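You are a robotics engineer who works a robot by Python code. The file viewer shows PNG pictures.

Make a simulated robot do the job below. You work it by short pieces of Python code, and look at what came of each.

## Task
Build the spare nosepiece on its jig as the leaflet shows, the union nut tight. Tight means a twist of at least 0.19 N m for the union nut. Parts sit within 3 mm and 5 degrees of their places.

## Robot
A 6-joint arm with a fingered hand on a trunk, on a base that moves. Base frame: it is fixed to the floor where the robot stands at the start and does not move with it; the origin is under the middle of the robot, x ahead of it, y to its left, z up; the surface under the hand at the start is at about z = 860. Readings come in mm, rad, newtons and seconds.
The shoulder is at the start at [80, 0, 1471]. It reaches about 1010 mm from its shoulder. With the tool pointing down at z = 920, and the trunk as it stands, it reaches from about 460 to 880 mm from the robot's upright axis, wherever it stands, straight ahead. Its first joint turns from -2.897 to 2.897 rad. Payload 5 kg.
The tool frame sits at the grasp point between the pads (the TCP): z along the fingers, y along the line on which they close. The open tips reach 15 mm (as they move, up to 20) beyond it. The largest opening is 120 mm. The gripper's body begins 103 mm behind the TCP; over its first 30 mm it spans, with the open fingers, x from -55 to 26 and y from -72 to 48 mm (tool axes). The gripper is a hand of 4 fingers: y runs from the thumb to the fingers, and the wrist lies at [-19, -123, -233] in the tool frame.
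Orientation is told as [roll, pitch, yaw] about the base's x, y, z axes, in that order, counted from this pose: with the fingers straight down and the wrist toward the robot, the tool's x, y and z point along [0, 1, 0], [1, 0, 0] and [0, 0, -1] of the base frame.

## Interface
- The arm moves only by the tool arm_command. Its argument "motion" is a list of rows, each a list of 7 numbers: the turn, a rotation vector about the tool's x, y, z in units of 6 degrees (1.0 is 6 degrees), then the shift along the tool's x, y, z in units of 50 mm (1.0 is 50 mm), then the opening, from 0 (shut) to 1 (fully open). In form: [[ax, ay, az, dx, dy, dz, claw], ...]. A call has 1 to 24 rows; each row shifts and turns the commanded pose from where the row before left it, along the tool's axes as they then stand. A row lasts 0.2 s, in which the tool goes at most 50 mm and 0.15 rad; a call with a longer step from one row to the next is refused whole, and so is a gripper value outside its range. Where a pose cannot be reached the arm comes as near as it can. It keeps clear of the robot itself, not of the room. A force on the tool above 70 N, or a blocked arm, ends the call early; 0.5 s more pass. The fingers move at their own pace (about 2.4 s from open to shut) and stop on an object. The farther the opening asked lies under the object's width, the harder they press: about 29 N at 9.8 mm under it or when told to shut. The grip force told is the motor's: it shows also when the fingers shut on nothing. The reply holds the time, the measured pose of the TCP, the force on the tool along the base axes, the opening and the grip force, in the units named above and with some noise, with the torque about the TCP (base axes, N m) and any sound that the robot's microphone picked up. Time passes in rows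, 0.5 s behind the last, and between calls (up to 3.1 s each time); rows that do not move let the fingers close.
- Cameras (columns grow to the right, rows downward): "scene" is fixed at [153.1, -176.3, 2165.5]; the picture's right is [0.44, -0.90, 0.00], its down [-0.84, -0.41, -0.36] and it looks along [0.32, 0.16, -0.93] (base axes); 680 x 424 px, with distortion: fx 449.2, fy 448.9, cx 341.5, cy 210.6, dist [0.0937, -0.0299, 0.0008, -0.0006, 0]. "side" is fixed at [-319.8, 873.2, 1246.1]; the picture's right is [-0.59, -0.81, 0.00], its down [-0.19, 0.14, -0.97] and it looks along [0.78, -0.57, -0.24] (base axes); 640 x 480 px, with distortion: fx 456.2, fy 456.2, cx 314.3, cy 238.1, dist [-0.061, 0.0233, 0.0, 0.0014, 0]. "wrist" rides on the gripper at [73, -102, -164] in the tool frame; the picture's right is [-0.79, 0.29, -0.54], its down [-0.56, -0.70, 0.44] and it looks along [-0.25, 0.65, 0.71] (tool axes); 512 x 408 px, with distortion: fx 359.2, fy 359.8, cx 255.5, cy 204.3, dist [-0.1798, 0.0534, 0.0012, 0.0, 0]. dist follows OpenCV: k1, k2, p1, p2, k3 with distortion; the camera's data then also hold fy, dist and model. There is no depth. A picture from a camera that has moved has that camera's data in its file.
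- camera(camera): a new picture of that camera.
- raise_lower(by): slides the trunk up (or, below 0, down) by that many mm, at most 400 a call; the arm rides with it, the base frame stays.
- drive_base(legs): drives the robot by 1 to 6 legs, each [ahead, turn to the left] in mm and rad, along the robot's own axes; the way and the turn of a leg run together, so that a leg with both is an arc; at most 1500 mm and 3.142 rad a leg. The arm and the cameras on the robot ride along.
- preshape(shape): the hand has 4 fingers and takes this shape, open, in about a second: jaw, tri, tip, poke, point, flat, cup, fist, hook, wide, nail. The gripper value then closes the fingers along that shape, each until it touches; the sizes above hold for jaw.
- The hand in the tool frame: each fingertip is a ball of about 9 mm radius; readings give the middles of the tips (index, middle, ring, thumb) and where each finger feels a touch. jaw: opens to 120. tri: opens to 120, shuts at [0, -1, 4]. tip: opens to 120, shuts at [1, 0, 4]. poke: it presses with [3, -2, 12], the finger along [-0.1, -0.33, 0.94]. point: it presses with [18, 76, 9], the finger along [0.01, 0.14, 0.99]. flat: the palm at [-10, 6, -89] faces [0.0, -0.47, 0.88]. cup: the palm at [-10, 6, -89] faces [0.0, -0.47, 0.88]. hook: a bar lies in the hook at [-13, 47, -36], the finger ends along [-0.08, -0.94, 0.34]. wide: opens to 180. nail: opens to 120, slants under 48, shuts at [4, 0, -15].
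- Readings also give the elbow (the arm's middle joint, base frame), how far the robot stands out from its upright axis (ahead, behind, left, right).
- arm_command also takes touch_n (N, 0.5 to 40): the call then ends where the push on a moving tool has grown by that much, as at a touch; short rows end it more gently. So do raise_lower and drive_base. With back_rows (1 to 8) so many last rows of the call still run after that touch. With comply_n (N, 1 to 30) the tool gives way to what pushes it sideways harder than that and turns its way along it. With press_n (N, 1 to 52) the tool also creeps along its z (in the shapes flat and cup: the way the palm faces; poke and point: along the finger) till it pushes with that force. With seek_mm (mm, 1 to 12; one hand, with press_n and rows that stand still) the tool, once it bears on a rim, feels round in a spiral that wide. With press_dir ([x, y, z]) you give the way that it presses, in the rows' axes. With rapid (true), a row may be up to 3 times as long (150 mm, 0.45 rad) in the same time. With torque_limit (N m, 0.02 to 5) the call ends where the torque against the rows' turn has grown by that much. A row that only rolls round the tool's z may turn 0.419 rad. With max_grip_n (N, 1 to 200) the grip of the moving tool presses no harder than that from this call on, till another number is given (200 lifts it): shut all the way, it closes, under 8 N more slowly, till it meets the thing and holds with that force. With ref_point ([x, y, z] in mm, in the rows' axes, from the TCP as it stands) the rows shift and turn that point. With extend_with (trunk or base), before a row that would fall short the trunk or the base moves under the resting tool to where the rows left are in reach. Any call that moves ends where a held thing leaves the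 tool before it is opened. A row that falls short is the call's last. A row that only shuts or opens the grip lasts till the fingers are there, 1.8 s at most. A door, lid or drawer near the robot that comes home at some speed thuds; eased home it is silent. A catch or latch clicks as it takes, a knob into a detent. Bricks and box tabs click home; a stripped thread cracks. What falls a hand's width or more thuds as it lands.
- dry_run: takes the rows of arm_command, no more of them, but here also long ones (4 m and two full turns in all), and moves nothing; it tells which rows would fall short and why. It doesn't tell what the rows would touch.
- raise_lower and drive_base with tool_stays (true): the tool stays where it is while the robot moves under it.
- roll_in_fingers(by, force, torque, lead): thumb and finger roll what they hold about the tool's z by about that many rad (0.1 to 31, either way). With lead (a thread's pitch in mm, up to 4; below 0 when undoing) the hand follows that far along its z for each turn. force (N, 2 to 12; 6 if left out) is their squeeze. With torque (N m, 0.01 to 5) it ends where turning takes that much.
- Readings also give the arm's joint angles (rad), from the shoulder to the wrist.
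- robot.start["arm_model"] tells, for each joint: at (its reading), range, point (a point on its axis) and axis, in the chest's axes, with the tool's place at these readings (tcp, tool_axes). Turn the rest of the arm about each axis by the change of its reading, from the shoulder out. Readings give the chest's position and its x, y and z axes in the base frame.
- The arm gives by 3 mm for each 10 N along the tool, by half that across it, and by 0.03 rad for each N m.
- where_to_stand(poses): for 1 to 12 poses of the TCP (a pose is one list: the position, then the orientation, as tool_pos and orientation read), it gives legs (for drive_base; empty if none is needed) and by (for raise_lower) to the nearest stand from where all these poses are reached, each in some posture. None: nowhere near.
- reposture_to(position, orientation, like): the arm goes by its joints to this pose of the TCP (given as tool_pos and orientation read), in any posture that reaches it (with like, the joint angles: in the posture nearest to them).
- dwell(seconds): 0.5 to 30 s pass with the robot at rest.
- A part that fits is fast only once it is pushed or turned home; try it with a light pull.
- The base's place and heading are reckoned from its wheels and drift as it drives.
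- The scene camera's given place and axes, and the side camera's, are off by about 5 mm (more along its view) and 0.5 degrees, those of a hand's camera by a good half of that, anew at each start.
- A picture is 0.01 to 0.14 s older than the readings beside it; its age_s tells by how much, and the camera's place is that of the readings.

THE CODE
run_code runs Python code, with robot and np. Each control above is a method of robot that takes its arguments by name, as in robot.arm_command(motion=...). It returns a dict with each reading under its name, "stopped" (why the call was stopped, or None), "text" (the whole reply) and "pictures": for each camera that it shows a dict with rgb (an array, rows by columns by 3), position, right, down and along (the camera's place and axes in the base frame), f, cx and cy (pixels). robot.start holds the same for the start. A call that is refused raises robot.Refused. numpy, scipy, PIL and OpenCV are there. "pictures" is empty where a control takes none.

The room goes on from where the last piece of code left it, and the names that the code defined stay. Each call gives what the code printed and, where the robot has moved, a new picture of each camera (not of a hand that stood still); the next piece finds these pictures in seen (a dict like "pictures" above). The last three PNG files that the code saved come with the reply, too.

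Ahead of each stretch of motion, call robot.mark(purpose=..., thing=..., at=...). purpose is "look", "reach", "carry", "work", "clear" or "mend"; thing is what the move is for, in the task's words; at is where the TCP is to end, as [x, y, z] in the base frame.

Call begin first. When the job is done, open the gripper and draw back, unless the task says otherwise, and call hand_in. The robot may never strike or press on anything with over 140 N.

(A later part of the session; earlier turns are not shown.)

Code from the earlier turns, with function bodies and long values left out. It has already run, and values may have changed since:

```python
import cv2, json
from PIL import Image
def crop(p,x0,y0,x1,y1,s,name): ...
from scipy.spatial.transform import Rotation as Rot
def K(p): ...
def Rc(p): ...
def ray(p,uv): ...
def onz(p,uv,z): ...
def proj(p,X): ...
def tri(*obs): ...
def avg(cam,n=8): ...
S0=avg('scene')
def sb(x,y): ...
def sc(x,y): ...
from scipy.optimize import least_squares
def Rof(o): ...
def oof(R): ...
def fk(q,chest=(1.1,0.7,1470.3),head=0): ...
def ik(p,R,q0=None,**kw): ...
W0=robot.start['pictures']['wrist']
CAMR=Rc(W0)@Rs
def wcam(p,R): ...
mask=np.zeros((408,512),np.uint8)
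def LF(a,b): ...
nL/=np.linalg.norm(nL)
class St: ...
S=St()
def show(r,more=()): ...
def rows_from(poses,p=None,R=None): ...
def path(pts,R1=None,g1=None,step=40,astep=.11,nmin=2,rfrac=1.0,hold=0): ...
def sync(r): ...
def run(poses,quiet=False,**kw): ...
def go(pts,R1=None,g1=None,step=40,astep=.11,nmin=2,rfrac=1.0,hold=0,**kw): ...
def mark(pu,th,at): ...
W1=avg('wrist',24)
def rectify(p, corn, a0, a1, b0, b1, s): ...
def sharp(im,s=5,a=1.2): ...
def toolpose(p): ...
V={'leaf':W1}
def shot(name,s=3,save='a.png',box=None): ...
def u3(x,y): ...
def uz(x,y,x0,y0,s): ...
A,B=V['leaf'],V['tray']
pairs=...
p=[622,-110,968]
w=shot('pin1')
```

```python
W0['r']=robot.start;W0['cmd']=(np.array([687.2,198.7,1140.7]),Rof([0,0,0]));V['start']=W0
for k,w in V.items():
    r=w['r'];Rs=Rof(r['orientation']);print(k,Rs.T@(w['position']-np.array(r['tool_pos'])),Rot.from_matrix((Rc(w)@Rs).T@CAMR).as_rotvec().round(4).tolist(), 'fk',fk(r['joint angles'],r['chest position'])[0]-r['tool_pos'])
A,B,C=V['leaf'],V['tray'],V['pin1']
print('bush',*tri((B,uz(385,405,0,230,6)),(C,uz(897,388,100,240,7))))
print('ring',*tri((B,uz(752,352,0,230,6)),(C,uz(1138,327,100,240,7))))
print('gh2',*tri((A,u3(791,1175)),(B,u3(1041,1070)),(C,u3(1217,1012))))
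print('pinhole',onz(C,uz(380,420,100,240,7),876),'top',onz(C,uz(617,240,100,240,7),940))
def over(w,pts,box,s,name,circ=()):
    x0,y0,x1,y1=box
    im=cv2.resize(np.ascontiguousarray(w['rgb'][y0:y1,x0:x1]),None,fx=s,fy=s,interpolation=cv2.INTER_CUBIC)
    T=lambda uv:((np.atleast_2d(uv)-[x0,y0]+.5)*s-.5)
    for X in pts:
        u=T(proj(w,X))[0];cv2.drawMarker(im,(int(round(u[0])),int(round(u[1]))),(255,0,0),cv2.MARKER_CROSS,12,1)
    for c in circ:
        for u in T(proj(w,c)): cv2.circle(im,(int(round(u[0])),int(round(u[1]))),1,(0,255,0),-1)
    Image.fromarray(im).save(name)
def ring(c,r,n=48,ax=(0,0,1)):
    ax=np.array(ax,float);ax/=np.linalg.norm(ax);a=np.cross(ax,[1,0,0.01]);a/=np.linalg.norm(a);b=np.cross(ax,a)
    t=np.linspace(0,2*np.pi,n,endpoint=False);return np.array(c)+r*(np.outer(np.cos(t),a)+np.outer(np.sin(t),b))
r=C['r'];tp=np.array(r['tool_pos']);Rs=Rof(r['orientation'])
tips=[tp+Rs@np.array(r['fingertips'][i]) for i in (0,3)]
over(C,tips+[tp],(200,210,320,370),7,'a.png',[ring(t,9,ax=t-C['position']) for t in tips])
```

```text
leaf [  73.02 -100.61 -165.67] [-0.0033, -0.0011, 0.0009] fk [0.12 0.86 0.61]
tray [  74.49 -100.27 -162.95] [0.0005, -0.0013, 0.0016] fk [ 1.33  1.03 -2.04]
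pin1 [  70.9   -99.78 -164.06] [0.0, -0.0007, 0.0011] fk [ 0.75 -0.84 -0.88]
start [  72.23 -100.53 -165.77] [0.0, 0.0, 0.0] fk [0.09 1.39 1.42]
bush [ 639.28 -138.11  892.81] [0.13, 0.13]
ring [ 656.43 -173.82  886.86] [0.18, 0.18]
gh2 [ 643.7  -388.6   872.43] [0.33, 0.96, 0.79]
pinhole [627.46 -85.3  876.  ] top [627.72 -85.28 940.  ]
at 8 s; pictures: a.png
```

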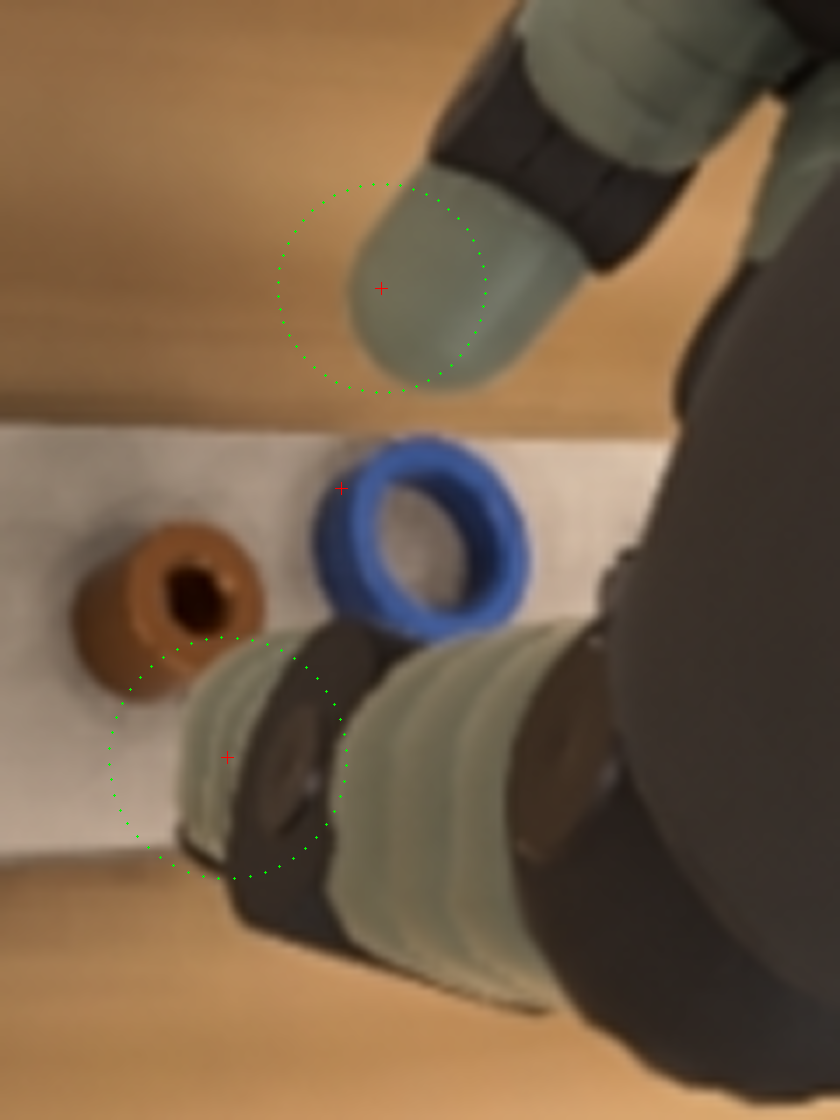

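```python
CAMP=np.array([73.,-101.,-164.5])
for k,w in V.items():
    p,R=toolpose(w);print(k,'cam-derived - cmd',p-w['cmd'][0],Rot.from_matrix(R@w['cmd'][1].T).as_rotvec().round(4).tolist())
hm=np.zeros((408,512),np.uint8)
cv2.fillPoly(hm,[np.array([(215,320),(225,290),(245,260),(245,235),(300,165),(365,98),(420,100),(512,140),(512,408),(480,408),(435,310),(325,378),(225,350)])],1)
def rays(p,uv):
    n=cv2.undistortPointsIter(np.array(uv,float).reshape(-1,1,2),K(p),np.array(p['dist'],float),None,None,(3,50,1e-9))[:,0]
    d=np.c_[n,np.ones(len(n))]@Rc(p);return d/np.linalg.norm(d,axis=1)[:,None]
def onplane(p,uv,X0,n):
    d=rays(p,uv);o=np.array(p['position']);return o+d*(((np.array(X0)-o)@n)/(d@n))[:,None]
def gray(w): return cv2.cvtColor(np.ascontiguousarray(w['rgb']),cv2.COLOR_RGB2GRAY)
def hmask(w): return (mask|hm) if w is W0 else hm
def match(a,b,X0,n,inside):
    yy,xx=np.mgrid[0:408,0:512];uv=np.c_[xx.ravel(),yy.ravel()]
    X=onplane(a,uv,X0,n);ub=proj(b,X).astype(np.float32)
    Y=(X-b['position'])@Rc(b).T
    ok=inside(X)&(Y[:,2]>30)&(np.hypot(Y[:,0],Y[:,1])<1.15*Y[:,2])&((X-a['position'])@a['along']>0)
    mx,my=ub[:,0].reshape(408,512),ub[:,1].reshape(408,512)
    wb=cv2.remap(gray(b),mx,my,cv2.INTER_CUBIC)
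    m=cv2.remap(1-hmask(b),mx,my,cv2.INTER_NEAREST)*ok.reshape(408,512)*(1-hmask(a))
    m=cv2.erode(m.astype(np.uint8),np.ones((19,19)),borderValue=0)
    if m.sum()<50: return []
    def nz(g):
        g=cv2.GaussianBlur(g.astype(np.float32),(0,0),.9);l=cv2.GaussianBlur(g,(0,0),8);return np.clip(128+200*(g-l)/(l+10),0,255).astype(np.uint8)
    ga,gb=nz(gray(a)),nz(wb)
    f=cv2.goodFeaturesToTrack(ga,60,.08,12,mask=m,blockSize=7)
    if f is None: return []
    g,st,er=cv2.calcOpticalFlowPyrLK(ga,gb,f,None,winSize=(17,17),maxLevel=2)
    f2,st2,_=cv2.calcOpticalFlowPyrLK(gb,ga,g,None,winSize=(17,17),maxLevel=2)
    k=(st[:,0]==1)&(np.linalg.norm(f2-f,axis=2)[:,0]<.3)&(er[:,0]<9)
    if not k.any(): return []
    ubb=np.atleast_2d(proj(b,onplane(a,g[k,0],X0,n)))
    return list(zip(f[k,0],ubb))
P1=np.array([791.6,-225.7,869.2]);n1=nL
print('pallet pts')
pp=[tri((B,u3(*a)),(C,u3(*b)))[0] for a,b in [((495,253),(843,379)),((428,490),(764,562)),((80,203),(556,346)),((635,232),(942,361)),((537,519),(838,582))]]
pp=np.array(pp);P2=pp.mean(0);n2=np.linalg.svd(pp-P2)[2][2];print(pp,n2)
def in1(X): return (X[:,1]<-225)&(X[:,1]>-640)&(X[:,2]>872)&(X[:,2]<1120)
def in2(X): return (X[:,1]>-200)&(X[:,1]<230)&(X[:,2]>872)&(X[:,2]<1120)
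M=[]
import itertools
for ka,kb in itertools.combinations(['start','leaf','tray','pin1'],2):
    for X0,n,ins in [(P1,n1,in1),(P2,n2,in2)]:
        m=match(V[ka],V[kb],X0,n,ins);M+=[(ka,kb,a,b) for a,b in m]
        if m: print(ka,kb,len(m),np.median([tri((V[ka],a),(V[kb],b))[1][0] for a,b in m]))
```

```text
leaf cam-derived - cmd [ 2.29 -0.99  3.46] [-0.0022, 0.002, 0.0028]
tray cam-derived - cmd [-0.36 -0.89  0.8 ] [-0.0004, -0.0035, -0.0006]
pin1 cam-derived - cmd [-0.41 -2.67  2.01] [0.0, -0.0042, -0.0011]
start cam-derived - cmd [ 0.46 -0.76  1.27] [-0.001, -0.001, -0.0]
pallet pts
[[ 794.67 -155.05  938.94]
 [ 762.69 -164.96  879.88]
 [ 764.72  -65.9   928.37]
 [ 809.82 -185.34  952.71]
 [ 768.66 -197.24  878.08]] [-0.84 -0.22  0.49]
start leaf 3 2.18
start tray 1 1.87
start tray 2 2.125
start pin1 2 1.5150000000000001
leaf tray 26 0.32
leaf tray 2 0.20500000000000002
leaf pin1 22 0.11499999999999999
tray pin1 10 0.20500000000000002
tray pin1 31 0.19
at 8 s; pictures: none, as the robot has not moved
```

```python
def cam_from(p,R,x):
    d=dict(W0);d['position']=np.array(p)+R@(CAMP+x[:3]);Mx=Rot.from_rotvec(x[3:6]).as_matrix()@CAMR@R.T;d['right'],d['down'],d['along']=Mx;return d
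def best_pose(w):
    p,R=toolpose(w);return p,R
TIPS=[(np.array([0.9,22.1,4.7]),np.array([262.4,252.1]),1.2)]
MAN=[[('leaf',u3(474,1199)),('tray',u3(743,843))],[('leaf',u3(545,1111)),('tray',u3(839,831))],[('leaf',u3(791,1175)),('tray',u3(1041,1070)),('pin1',u3(1217,1012))],
     [('tray',uz(385,405,0,230,6)),('pin1',uz(897,388,100,240,7))],[('tray',uz(752,352,0,230,6)),('pin1',uz(1138,327,100,240,7))]]
def ba(names,tracks,extra=None,x0=None):
    base={k:best_pose(V[k]) for k in names}
    nz_=[[(k,(rays(V[k],uv)[0]@Rc(V[k]).T)) for k,uv in t] for t in tracks]
    def cams(x):
        return {k:cam_from(base[k][0]+x[6+6*i:9+6*i],Rot.from_rotvec(x[9+6*i:12+6*i]).as_matrix()@base[k][1],x[:6]) for i,k in enumerate(names)}
    def f(x):
        cs=cams(x);Rs={k:np.array([c['right'],c['down'],c['along']]) for k,c in cs.items()};res=[]
        for t in nz_:
            A_=np.zeros((3,3));b_=np.zeros(3);ds=[]
            for k,d in t:
                d=d@Rs[k];Mx=np.eye(3)-np.outer(d,d);A_+=Mx;b_+=Mx@cs[k]['position'];ds.append(Mx)
            X=np.linalg.solve(A_,b_)
            for (k,d),Mx in zip(t,ds):
                v=X-cs[k]['position'];e=Mx@v/np.linalg.norm(v)*359/.5;res+=list(e/(1+e@e/4)**.25)
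        c0=cam_from(np.zeros(3),np.eye(3),x[:6])
        for X,uv,s in TIPS: res+=list((proj(c0,X)-uv)/s)
        res+=list(x[:3]/3)+list(x[3:6]/.005)
        for i in range(len(names)): res+=list(x[6+6*i:9+6*i]/.8)+list(x[9+6*i:12+6*i]/.0015)
        if extra: res+=list(extra(cs))
        return np.array(res)
    n=6+6*len(names);sc_=np.tile([1,1,1,.002,.002,.002],len(names)+1)
    s=least_squares(f,np.zeros(n),x_scale=sc_,max_nfev=25)
    cov=np.linalg.inv(s.jac.T@s.jac)
    print('cost',s.cost,len(s.fun),'mount',s.x[:3],s.x[3:6].round(4).tolist(),'sd',np.sqrt(np.diag(cov))[:3])
    for i,k in enumerate(names): print('  ',k,s.x[6+6*i:9+6*i],s.x[9+6*i:12+6*i].round(4).tolist())
    cs=cams(s.x)
    for k in cs: cs[k]['rgb']=V[k]['rgb']
    return s.x[:6],cs
TR=[[(ka,a),(kb,b)] for ka,kb,a,b in M]+MAN
XM,CS=ba(['start','leaf','tray','pin1'],TR)
for t in MAN: print(*tri(*[(CS[k],uv) for k,uv in t]))
print('BL',*tri((CS['leaf'],u3(207,946)),(CS['tray'],u3(620,508))))
c=CS['pin1']
for z in (870,872,874): print('pinhole',onz(c,uz(380,420,100,240,7),z),'top',onz(c,uz(617,240,100,240,7),z+64))
over(cam_from(np.zeros(3),np.eye(3),XM)|{'rgb':W0['rgb']},[np.array(t) for t in robot.start['fingertips']],(150,130,400,408),4,'a.png',[ring(np.array(t),8,ax=np.array(t)-CAMP) for t in robot.start['fingertips']])
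```

```text
cost 4.918557714059372 659 mount [2.14 0.21 1.41] [0.0016, 0.0022, -0.0038] sd [0.99 1.43 1.9 ]
   start [-0.37  0.07 -0.3 ] [0.0005, 0.0004, -0.0005]
   leaf [-0.2  -0.11 -0.19] [0.0001, 0.0004, -0.0]
   tray [ 0.34 -0.62  0.21] [0.0001, -0.0002, 0.0004]
   pin1 [0.23 0.65 0.28] [-0.0003, -0.0004, -0.0001]
[ 692.05 -272.04  872.53] [0.12, 0.12]
[ 706.47 -308.54  867.33] [0.09, 0.09]
[ 644.66 -388.06  867.93] [0.31, 0.77, 0.57]
[ 641.04 -136.14  888.54] [0.21, 0.21]
[ 658.36 -172.37  882.25] [0.1, 0.1]
BL [ 793.89 -224.19  865.8 ] [0.08, 0.08]
pinhole [629.71 -83.16 870.  ] top [630.45 -83.78 934.  ]
pinhole [629.08 -82.61 872.  ] top [629.62 -83.05 936.  ]
pinhole [628.46 -82.05 874.  ] top [628.78 -82.31 938.  ]
at 8 s; pictures: a.png
```

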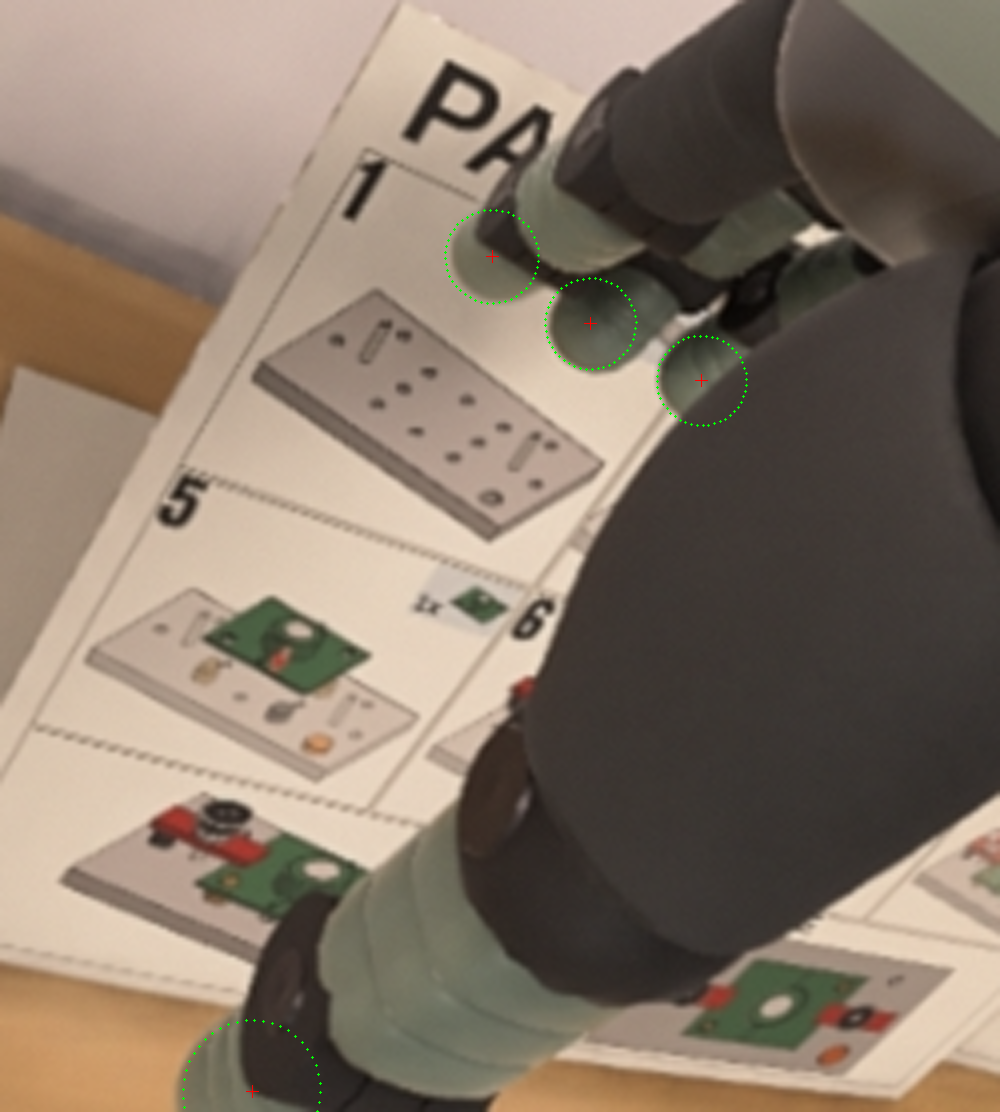

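```python
def cal(w):
    p,R=toolpose(w);c=cam_from(p,R,XM);c['rgb']=w['rgb'];c['tp']=p;c['tR']=R;c['r']=w.get('r');return c
def tipsw(c): return [c['tp']+c['tR']@np.array(c['r']['fingertips'][i]) for i in (0,3)]
def vline(x,y,z0,z1,n=20): return np.c_[np.full(n,x),np.full(n,y),np.linspace(z0,z1,n)]
p=[629.5,-81.8,911];mark('reach','bit',p)
go([p],None,20/120,step=20,hold=1)
c=cal(shot('pin2',save=None));print(c['tp'],oof(c['tR']).round(4).tolist())
over(c,tipsw(c)+[(629.2,-82.8,872),(629.2,-82.8,936)],(180,210,330,350),8,'a.png',[vline(629.2,-82.8,872,936)])
```

```text
stopped=None; t=9.2; tool_pos=[627.7, -80.9, 911.9]; orientation=[0.002, -0.002, -0.299]; contact_force=[0.6, 0.3, 0.1]; moment=[0.02, 0.01, 0.0]; finger_gap=18.3; grasp_force=0.1; fingertips=[[1.3, 19.0, 4.8], [-11.5, -4.3, -56.1], [-33.3, -7.4, -66.4], [0.1, -20.5, 3.8]]
   | joints allow a turn about the tool's z of: [1.745, -2.967]
   cmd [629.5 -81.8 911. ] [0.0, 0.0, -0.3]
[628.37 -81.66 912.15] [0.0006, -0.0029, -0.3003]
at 9 s; pictures: scene, wrist, side, a.png
```

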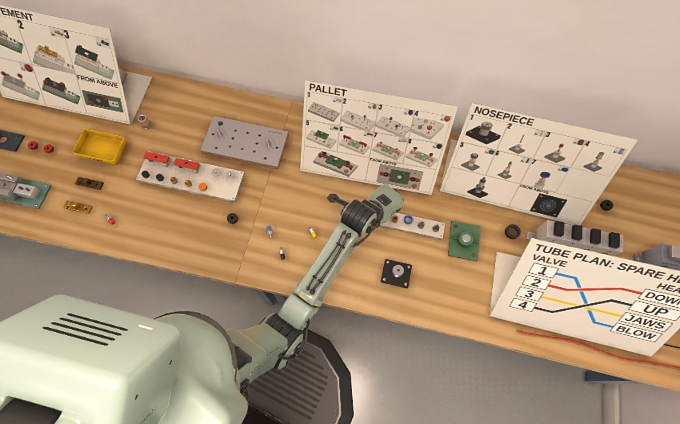

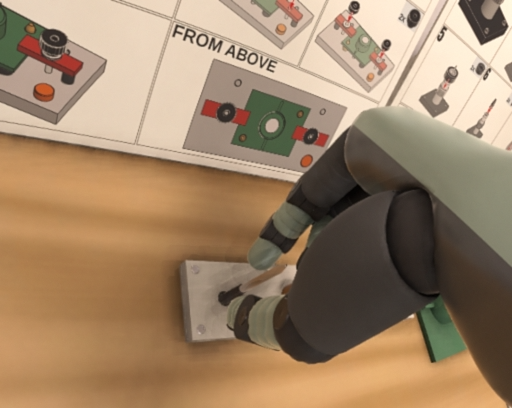

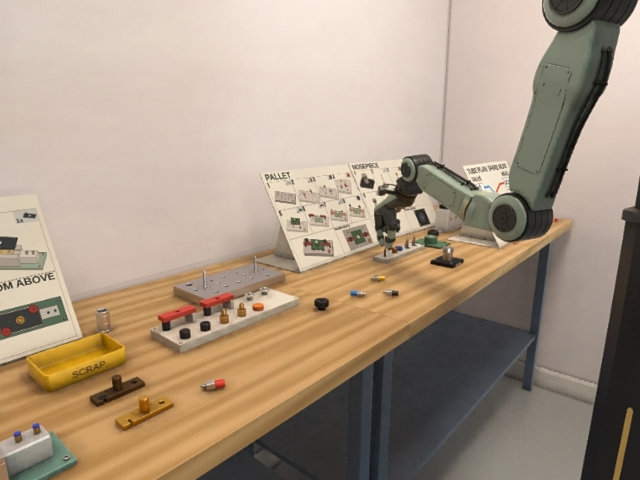

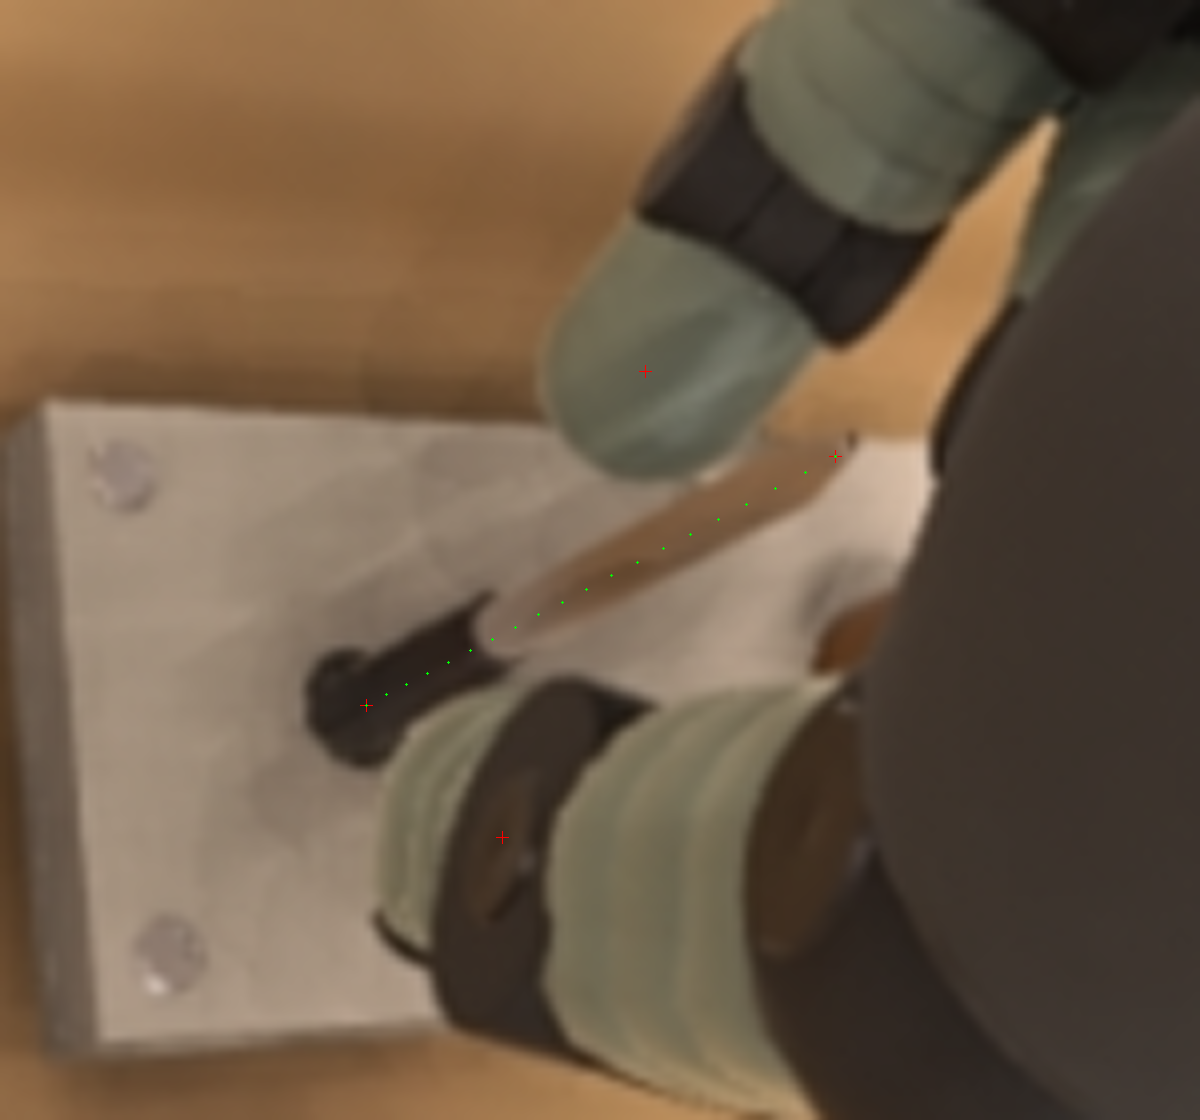

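```python
c2=c;c1=CS['pin1']
print('screw1',*tri((c1,uz(205,245,100,240,7)),(c2,uz(123,475,180,210,8))))
print('screw2',*tri((c1,uz(214,603,100,240,7)),(c2,uz(170,955,180,210,8))))
print('hole',*tri((c1,uz(380,420,100,240,7)),(c2,uz(362,708,180,210,8))))
print('top',*tri((c1,uz(620,238,100,240,7)),(c2,uz(845,445,180,210,8))))
p=S.p+S.R@np.array([-.7,1.6,0]);mark('reach','bit',p)
r=run([(p,S.R,10/120),(p,S.R,0),(p,S.R,0),(p,S.R,0)],max_grip_n=10);print(r['text'])
c=cal(shot('pin3',save=None));print(c['tp'],oof(c['tR']).round(4).tolist())
over(c,tipsw(c)+[(629.2,-82.8,872),(629.2,-82.8,936)],(180,210,330,350),8,'a.png',[vline(629.2,-82.8,872,936)])
```

```text
screw1 [644.95 -61.01 867.55] [0.1, 0.1]
screw2 [607.04 -69.52 868.37] [0.08, 0.08]
hole [629.23 -82.84 871.22] [0.1, 0.1]
top [629.6  -82.96 936.86] [0.09, 0.09]
stopped=None; t=11.1; tool_pos=[630.9, -82.4, 912.4]; orientation=[0.002, -0.004, -0.3]; contact_force=[1.4, 0.3, -1.0]; moment=[0.02, 0.01, 0.0]; finger_gap=0.0; grasp_force=10.3; fingertips=[[3.3, 6.3, 5.6], [-10.5, -4.6, -66.0], [-32.9, -6.4, -74.2], [-0.6, -10.9, 3.4]]
   | mean force: [0.32, -0.22, -0.1]
   | touch: [[0.2, 0.0, 5.1], -, -, [-0.1, -3.9, 3.8]]
   | joints allow a turn about the tool's z of: [1.745, -2.793]
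   cmd [630.82 -82.94 911.  ] [0.0, 0.0, -0.3]
t: 11.1
tool_pos: [630.9, -82.4, 912.4]
orientation: [0.002, -0.004, -0.3]
contact_force: [1.4, 0.3, -1.0]
mean force: [0.32, -0.22, -0.1]
moment: [0.02, 0.01, 0.0]
finger_gap: 0.0
grasp_force: 10.3
shape: tip
fingertips: [[3.3, 6.3, 5.6], [-10.5, -4.6, -66.0], [-32.9, -6.4, -74.2], [-0.6, -10.9, 3.4]]
touch: [[0.2, 0.0, 5.1], -, -, [-0.1, -3.9, 3.8]]
joint angles: [0.15, 0.145, 0.0, 1.749, -0.093, -1.253, 0.148]
elbow: [176.1, -13.8, 1074.8]
joints allow a turn about the tool's z of: [1.745, -2.793]
trunk travel left (down, up): [-750.0, 90.0]
robot x, y, heading: [-0.2, -1.1, -0.003]
stands out: [684.0, 296.0, 338.0, 338.0]
chest position: [1.1, 0.6, 1470.3]
chest axes: [[1.0, 0.0, -0.0001], [0.0, 1.0, 0.0], [0.0001, 0.0, 1.0]]
[630.27 -82.41 912.46] [0.0014, -0.0045, -0.3003]
at 11 s; pictures: scene, wrist, side, a.png
```

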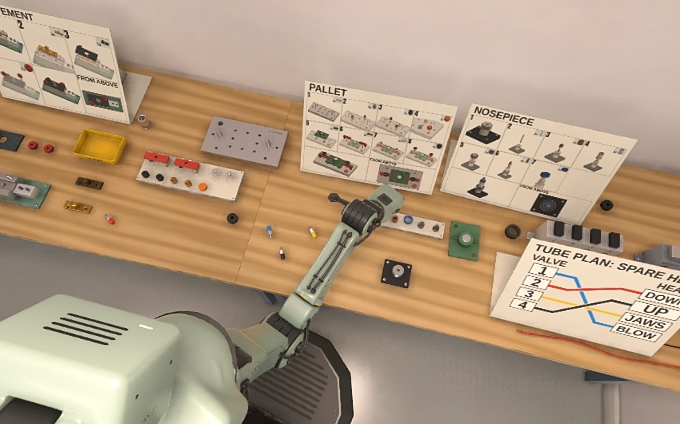

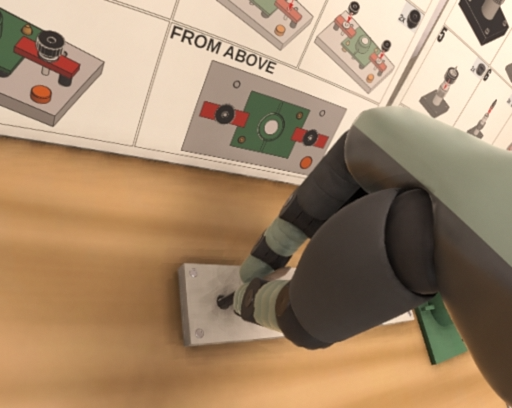

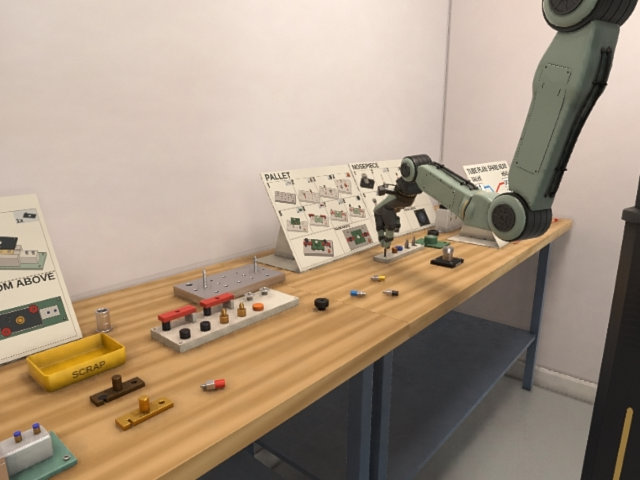

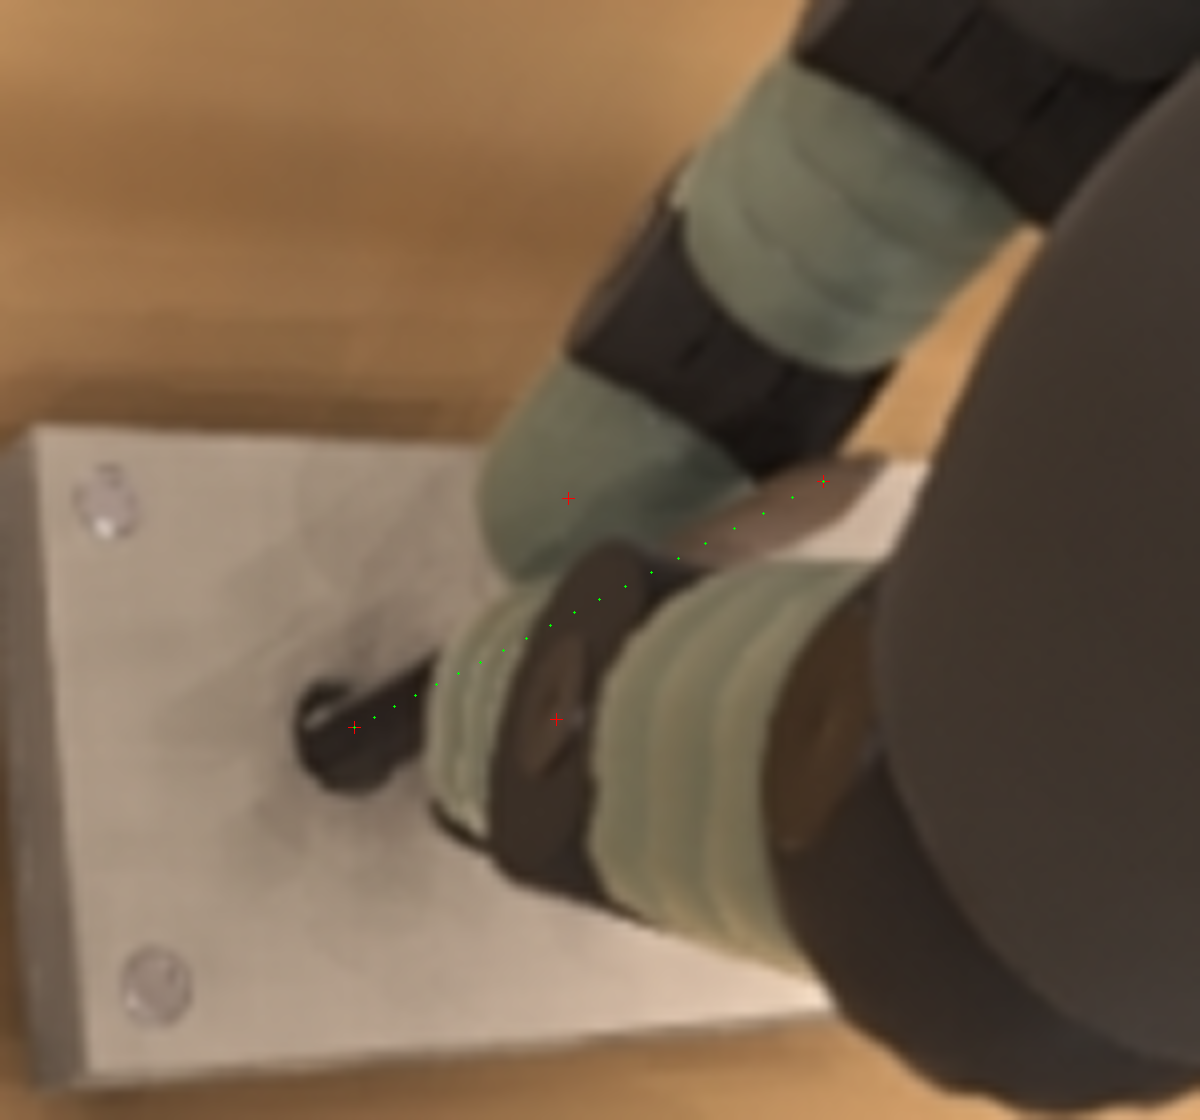

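```python
p0=S.p.copy();p=[520,-203,985];mark('carry','bit',[495,-207,940])
ps_=path([p0+[0,0,22]],step=10)[:-1]
sp=S.p.copy();S.p=ps_[-1][0].copy();ps_+=path([p0+[0,0,75],p],step=32,hold=1);S.p=sp
run(ps_)
c=cal(shot('jig1'));print(c['tp'],oof(c['tR']).round(4).tolist())
over(c,tipsw(c),(130,240,310,408),7,'b.png',[np.array([c['tp']+c['tR']@[0,-2,z] for z in np.arange(-25,56,5)])])
```

```text
stopped=None; t=13.7; tool_pos=[518.9, -200.7, 986.8]; orientation=[-0.001, 0.004, -0.298]; contact_force=[0.4, 0.0, -0.3]; moment=[-0.01, -0.01, 0.01]; finger_gap=0.0; grasp_force=9.3; fingertips=[[3.3, 6.3, 5.6], [-10.9, -3.0, -68.8], [-32.5, -5.2, -77.6], [-0.3, -10.2, 3.4]]
   | touch: [[0.8, 0.0, 4.8], -, -, [-1.0, -4.1, 3.8]]
   | joints allow a turn about the tool's z of: [1.396, -1.222]
   cmd [ 520. -203.  985.] [0.0, 0.0, -0.3]
[ 518.61 -201.54  986.22] [-0.0012, 0.0016, -0.2979]
at 14 s; pictures: scene, wrist, side, a.png, b.png
```

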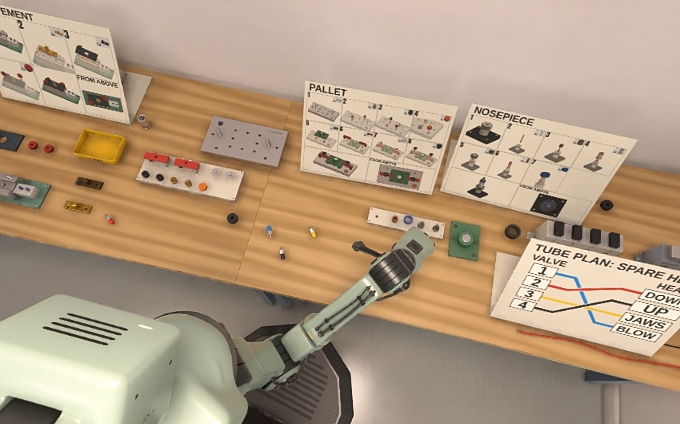

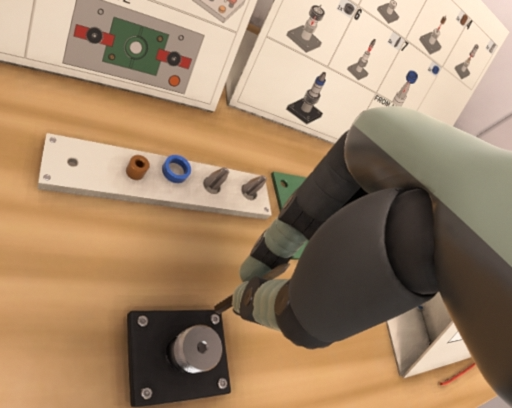

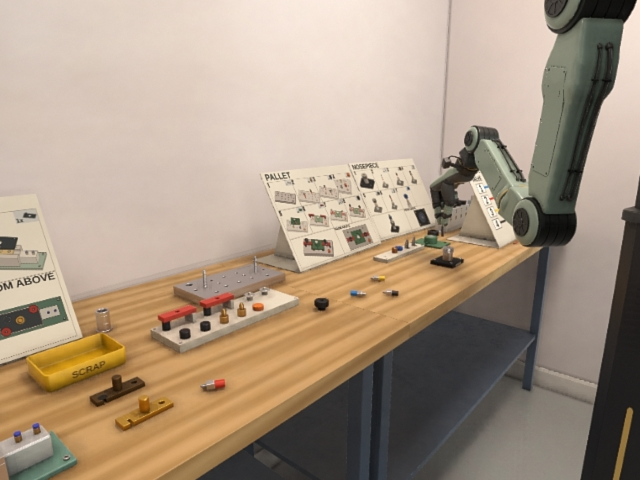

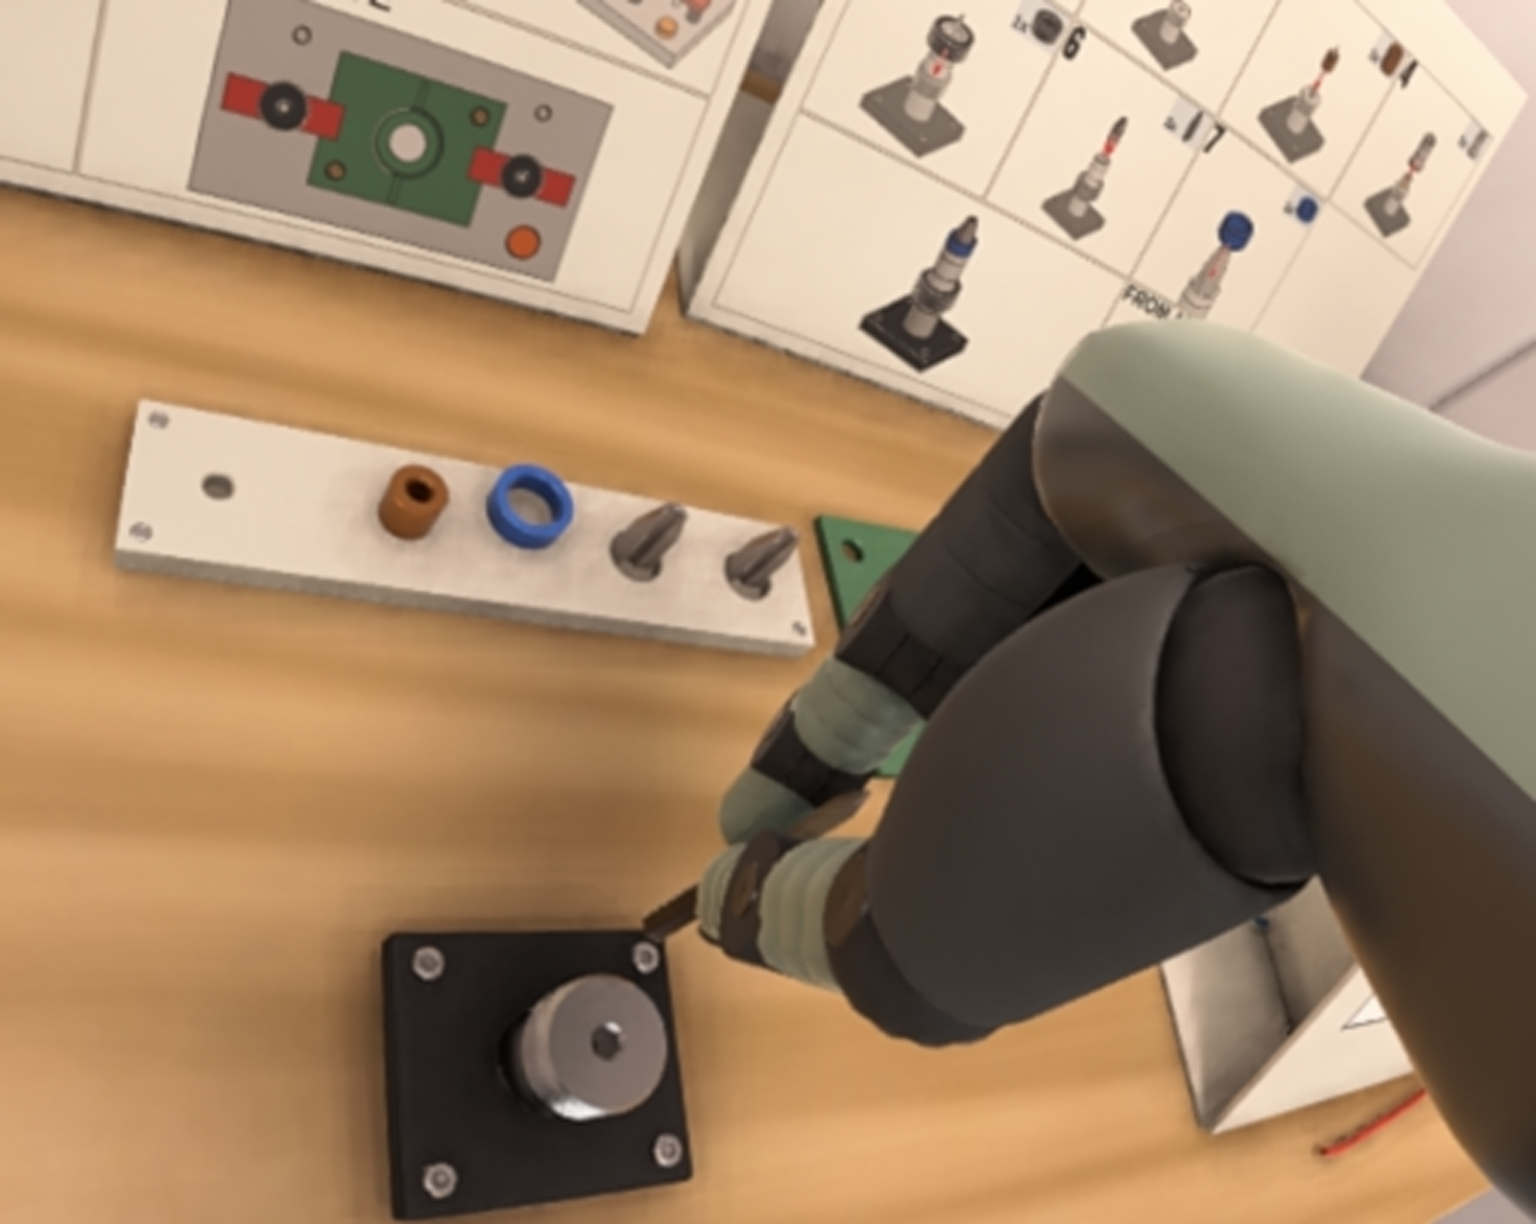

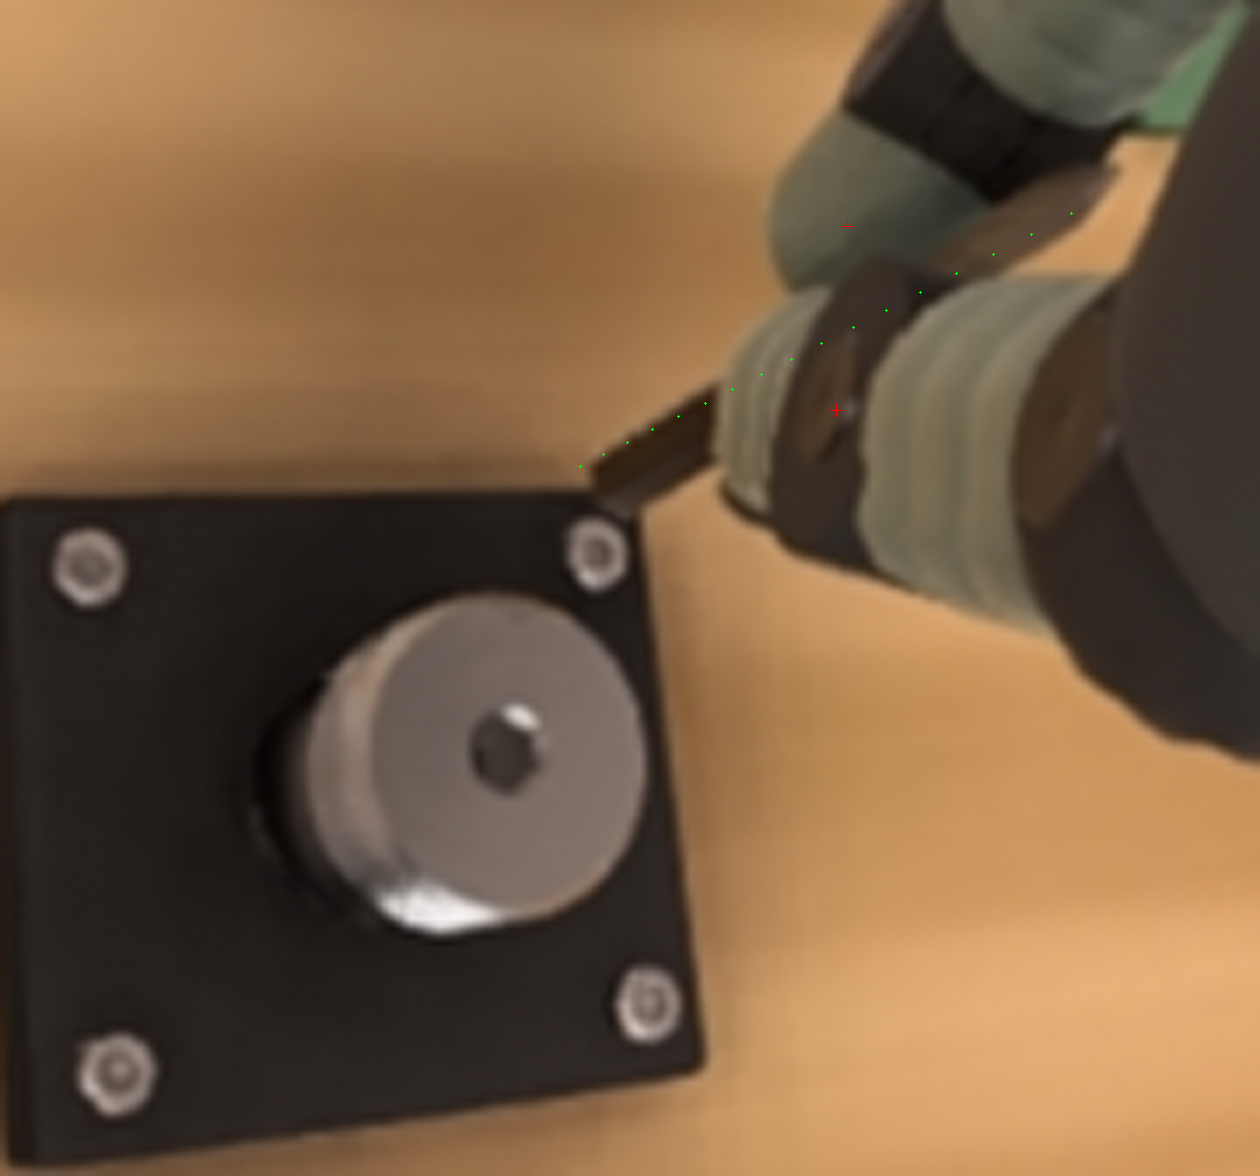

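```python
J1=c
print('top tip',*tri((c1,uz(628,232,100,240,7)),(c2,uz(857,436,180,210,8))))
print('holeT',*tri((c1,uz(380,420,100,240,7)),(J1,u3(218,486))))
print('screw1',*tri((c1,uz(205,245,100,240,7)),(J1,u3(158,419))))
print('screw2',*tri((c1,uz(214,603,100,240,7)),(J1,u3(141,531))))
print('bush',*tri((CS['tray'],uz(385,405,0,230,6)),(c1,uz(897,388,100,240,7)),(J1,u3(420,486))))
for z in (900,905,910): print(onz(J1,uz(508,752,130,240,7),z))
def topview(c,cx,cy,z,half,s,name=None,grid=5):
    a=np.arange(-half,half,1/s);A_,B_=np.meshgrid(a,a)
    X=np.c_[cx-B_.ravel(),cy-A_.ravel(),np.full(A_.size,z)]
    uv=proj(c,X).reshape(A_.shape+(2,)).astype(np.float32)
    im=cv2.remap(np.ascontiguousarray(c['rgb']),uv[...,0],uv[...,1],cv2.INTER_LANCZOS4)
    if grid:
        for i in np.arange(-half,half+.1,grid):
            for j in np.arange(-half,half+.1,grid): cv2.circle(im,(int((i+half)*s),int((j+half)*s)),1 if (i or j) else 3,(0,255,0),-1)
    if name: Image.fromarray(im).save(name)
    return im
X=onz(J1,uz(508,752,130,240,7),905)
topview(J1,X[0],X[1],905,20,25,'a.png')
ct=cam_from(np.zeros(3),np.eye(3),XM)
g=np.array([0,-2.05,4.3])
o,d=ray(ct,uz(1117,168,130,240,7))
for L in (28,29,30,31,32):
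    b=(o-g)@d;t=-b+np.array([-1,1])*np.sqrt(max(0,b*b-((o-g)@(o-g)-L*L)));T=o+t[0]*d;ax=(g-T)/L
    o2,d2=ray(ct,uz(612,490,130,240,7));A_=np.c_[ax,-d2];s_=np.linalg.lstsq(A_,o2-g,rcond=None)[0]
    print(L,T,ax.round(3).tolist(),s_[0],g+ax*s_[0],o2+d2*s_[1])
im=J1['rgb'][290:325,205:245].astype(float);im=np.clip((im/255)**.5*300,0,255).astype(np.uint8);Image.fromarray(cv2.resize(im,None,fx=24,fy=24,interpolation=cv2.INTER_CUBIC)).save('b.png')
D=avg('side',16);crop(D,425,205,470,275,14,'c.png')
```

```text
top tip [630.   -83.3  937.71] [0.11, 0.11]
holeT [628.84 -82.33 870.85] [0.79, 0.79]
screw1 [642.55 -59.59 872.05] [0.81, 0.81]
screw2 [605.78 -68.16 871.97] [0.72, 0.72]
bush [ 640.91 -135.77  888.63] [0.43, 0.35, 0.65]
[ 494.79 -210.5   900.  ]
[ 493.79 -208.28  905.  ]
[ 492.78 -206.07  910.  ]
28 [ -4.22   5.89 -22.22] [0.151, -0.283, 0.947] 31.625698679953878 [  4.77 -11.02  34.25] [  3.57 -11.85  34.19]
29 [ -3.4    4.78 -23.68] [0.117, -0.236, 0.965] 33.49327106475217 [ 3.92 -9.94 36.61] [  2.71 -10.79  36.55]
30 [ -2.65   3.77 -25.01] [0.088, -0.194, 0.977] 35.3749128649328 [ 3.12 -8.92 38.86] [ 1.89 -9.77 38.8 ]
31 [ -1.95   2.83 -26.25] [0.063, -0.158, 0.986] 37.282512973814704 [ 2.34 -7.92 41.04] [ 1.1  -8.79 40.98]
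32 [ -1.29   1.95 -27.42] [0.04, -0.125, 0.991] 39.2238429917554 [ 1.58 -6.95 43.18] [ 0.33 -7.82 43.13]
at 14 s; pictures: a.png, b.png, c.png
```

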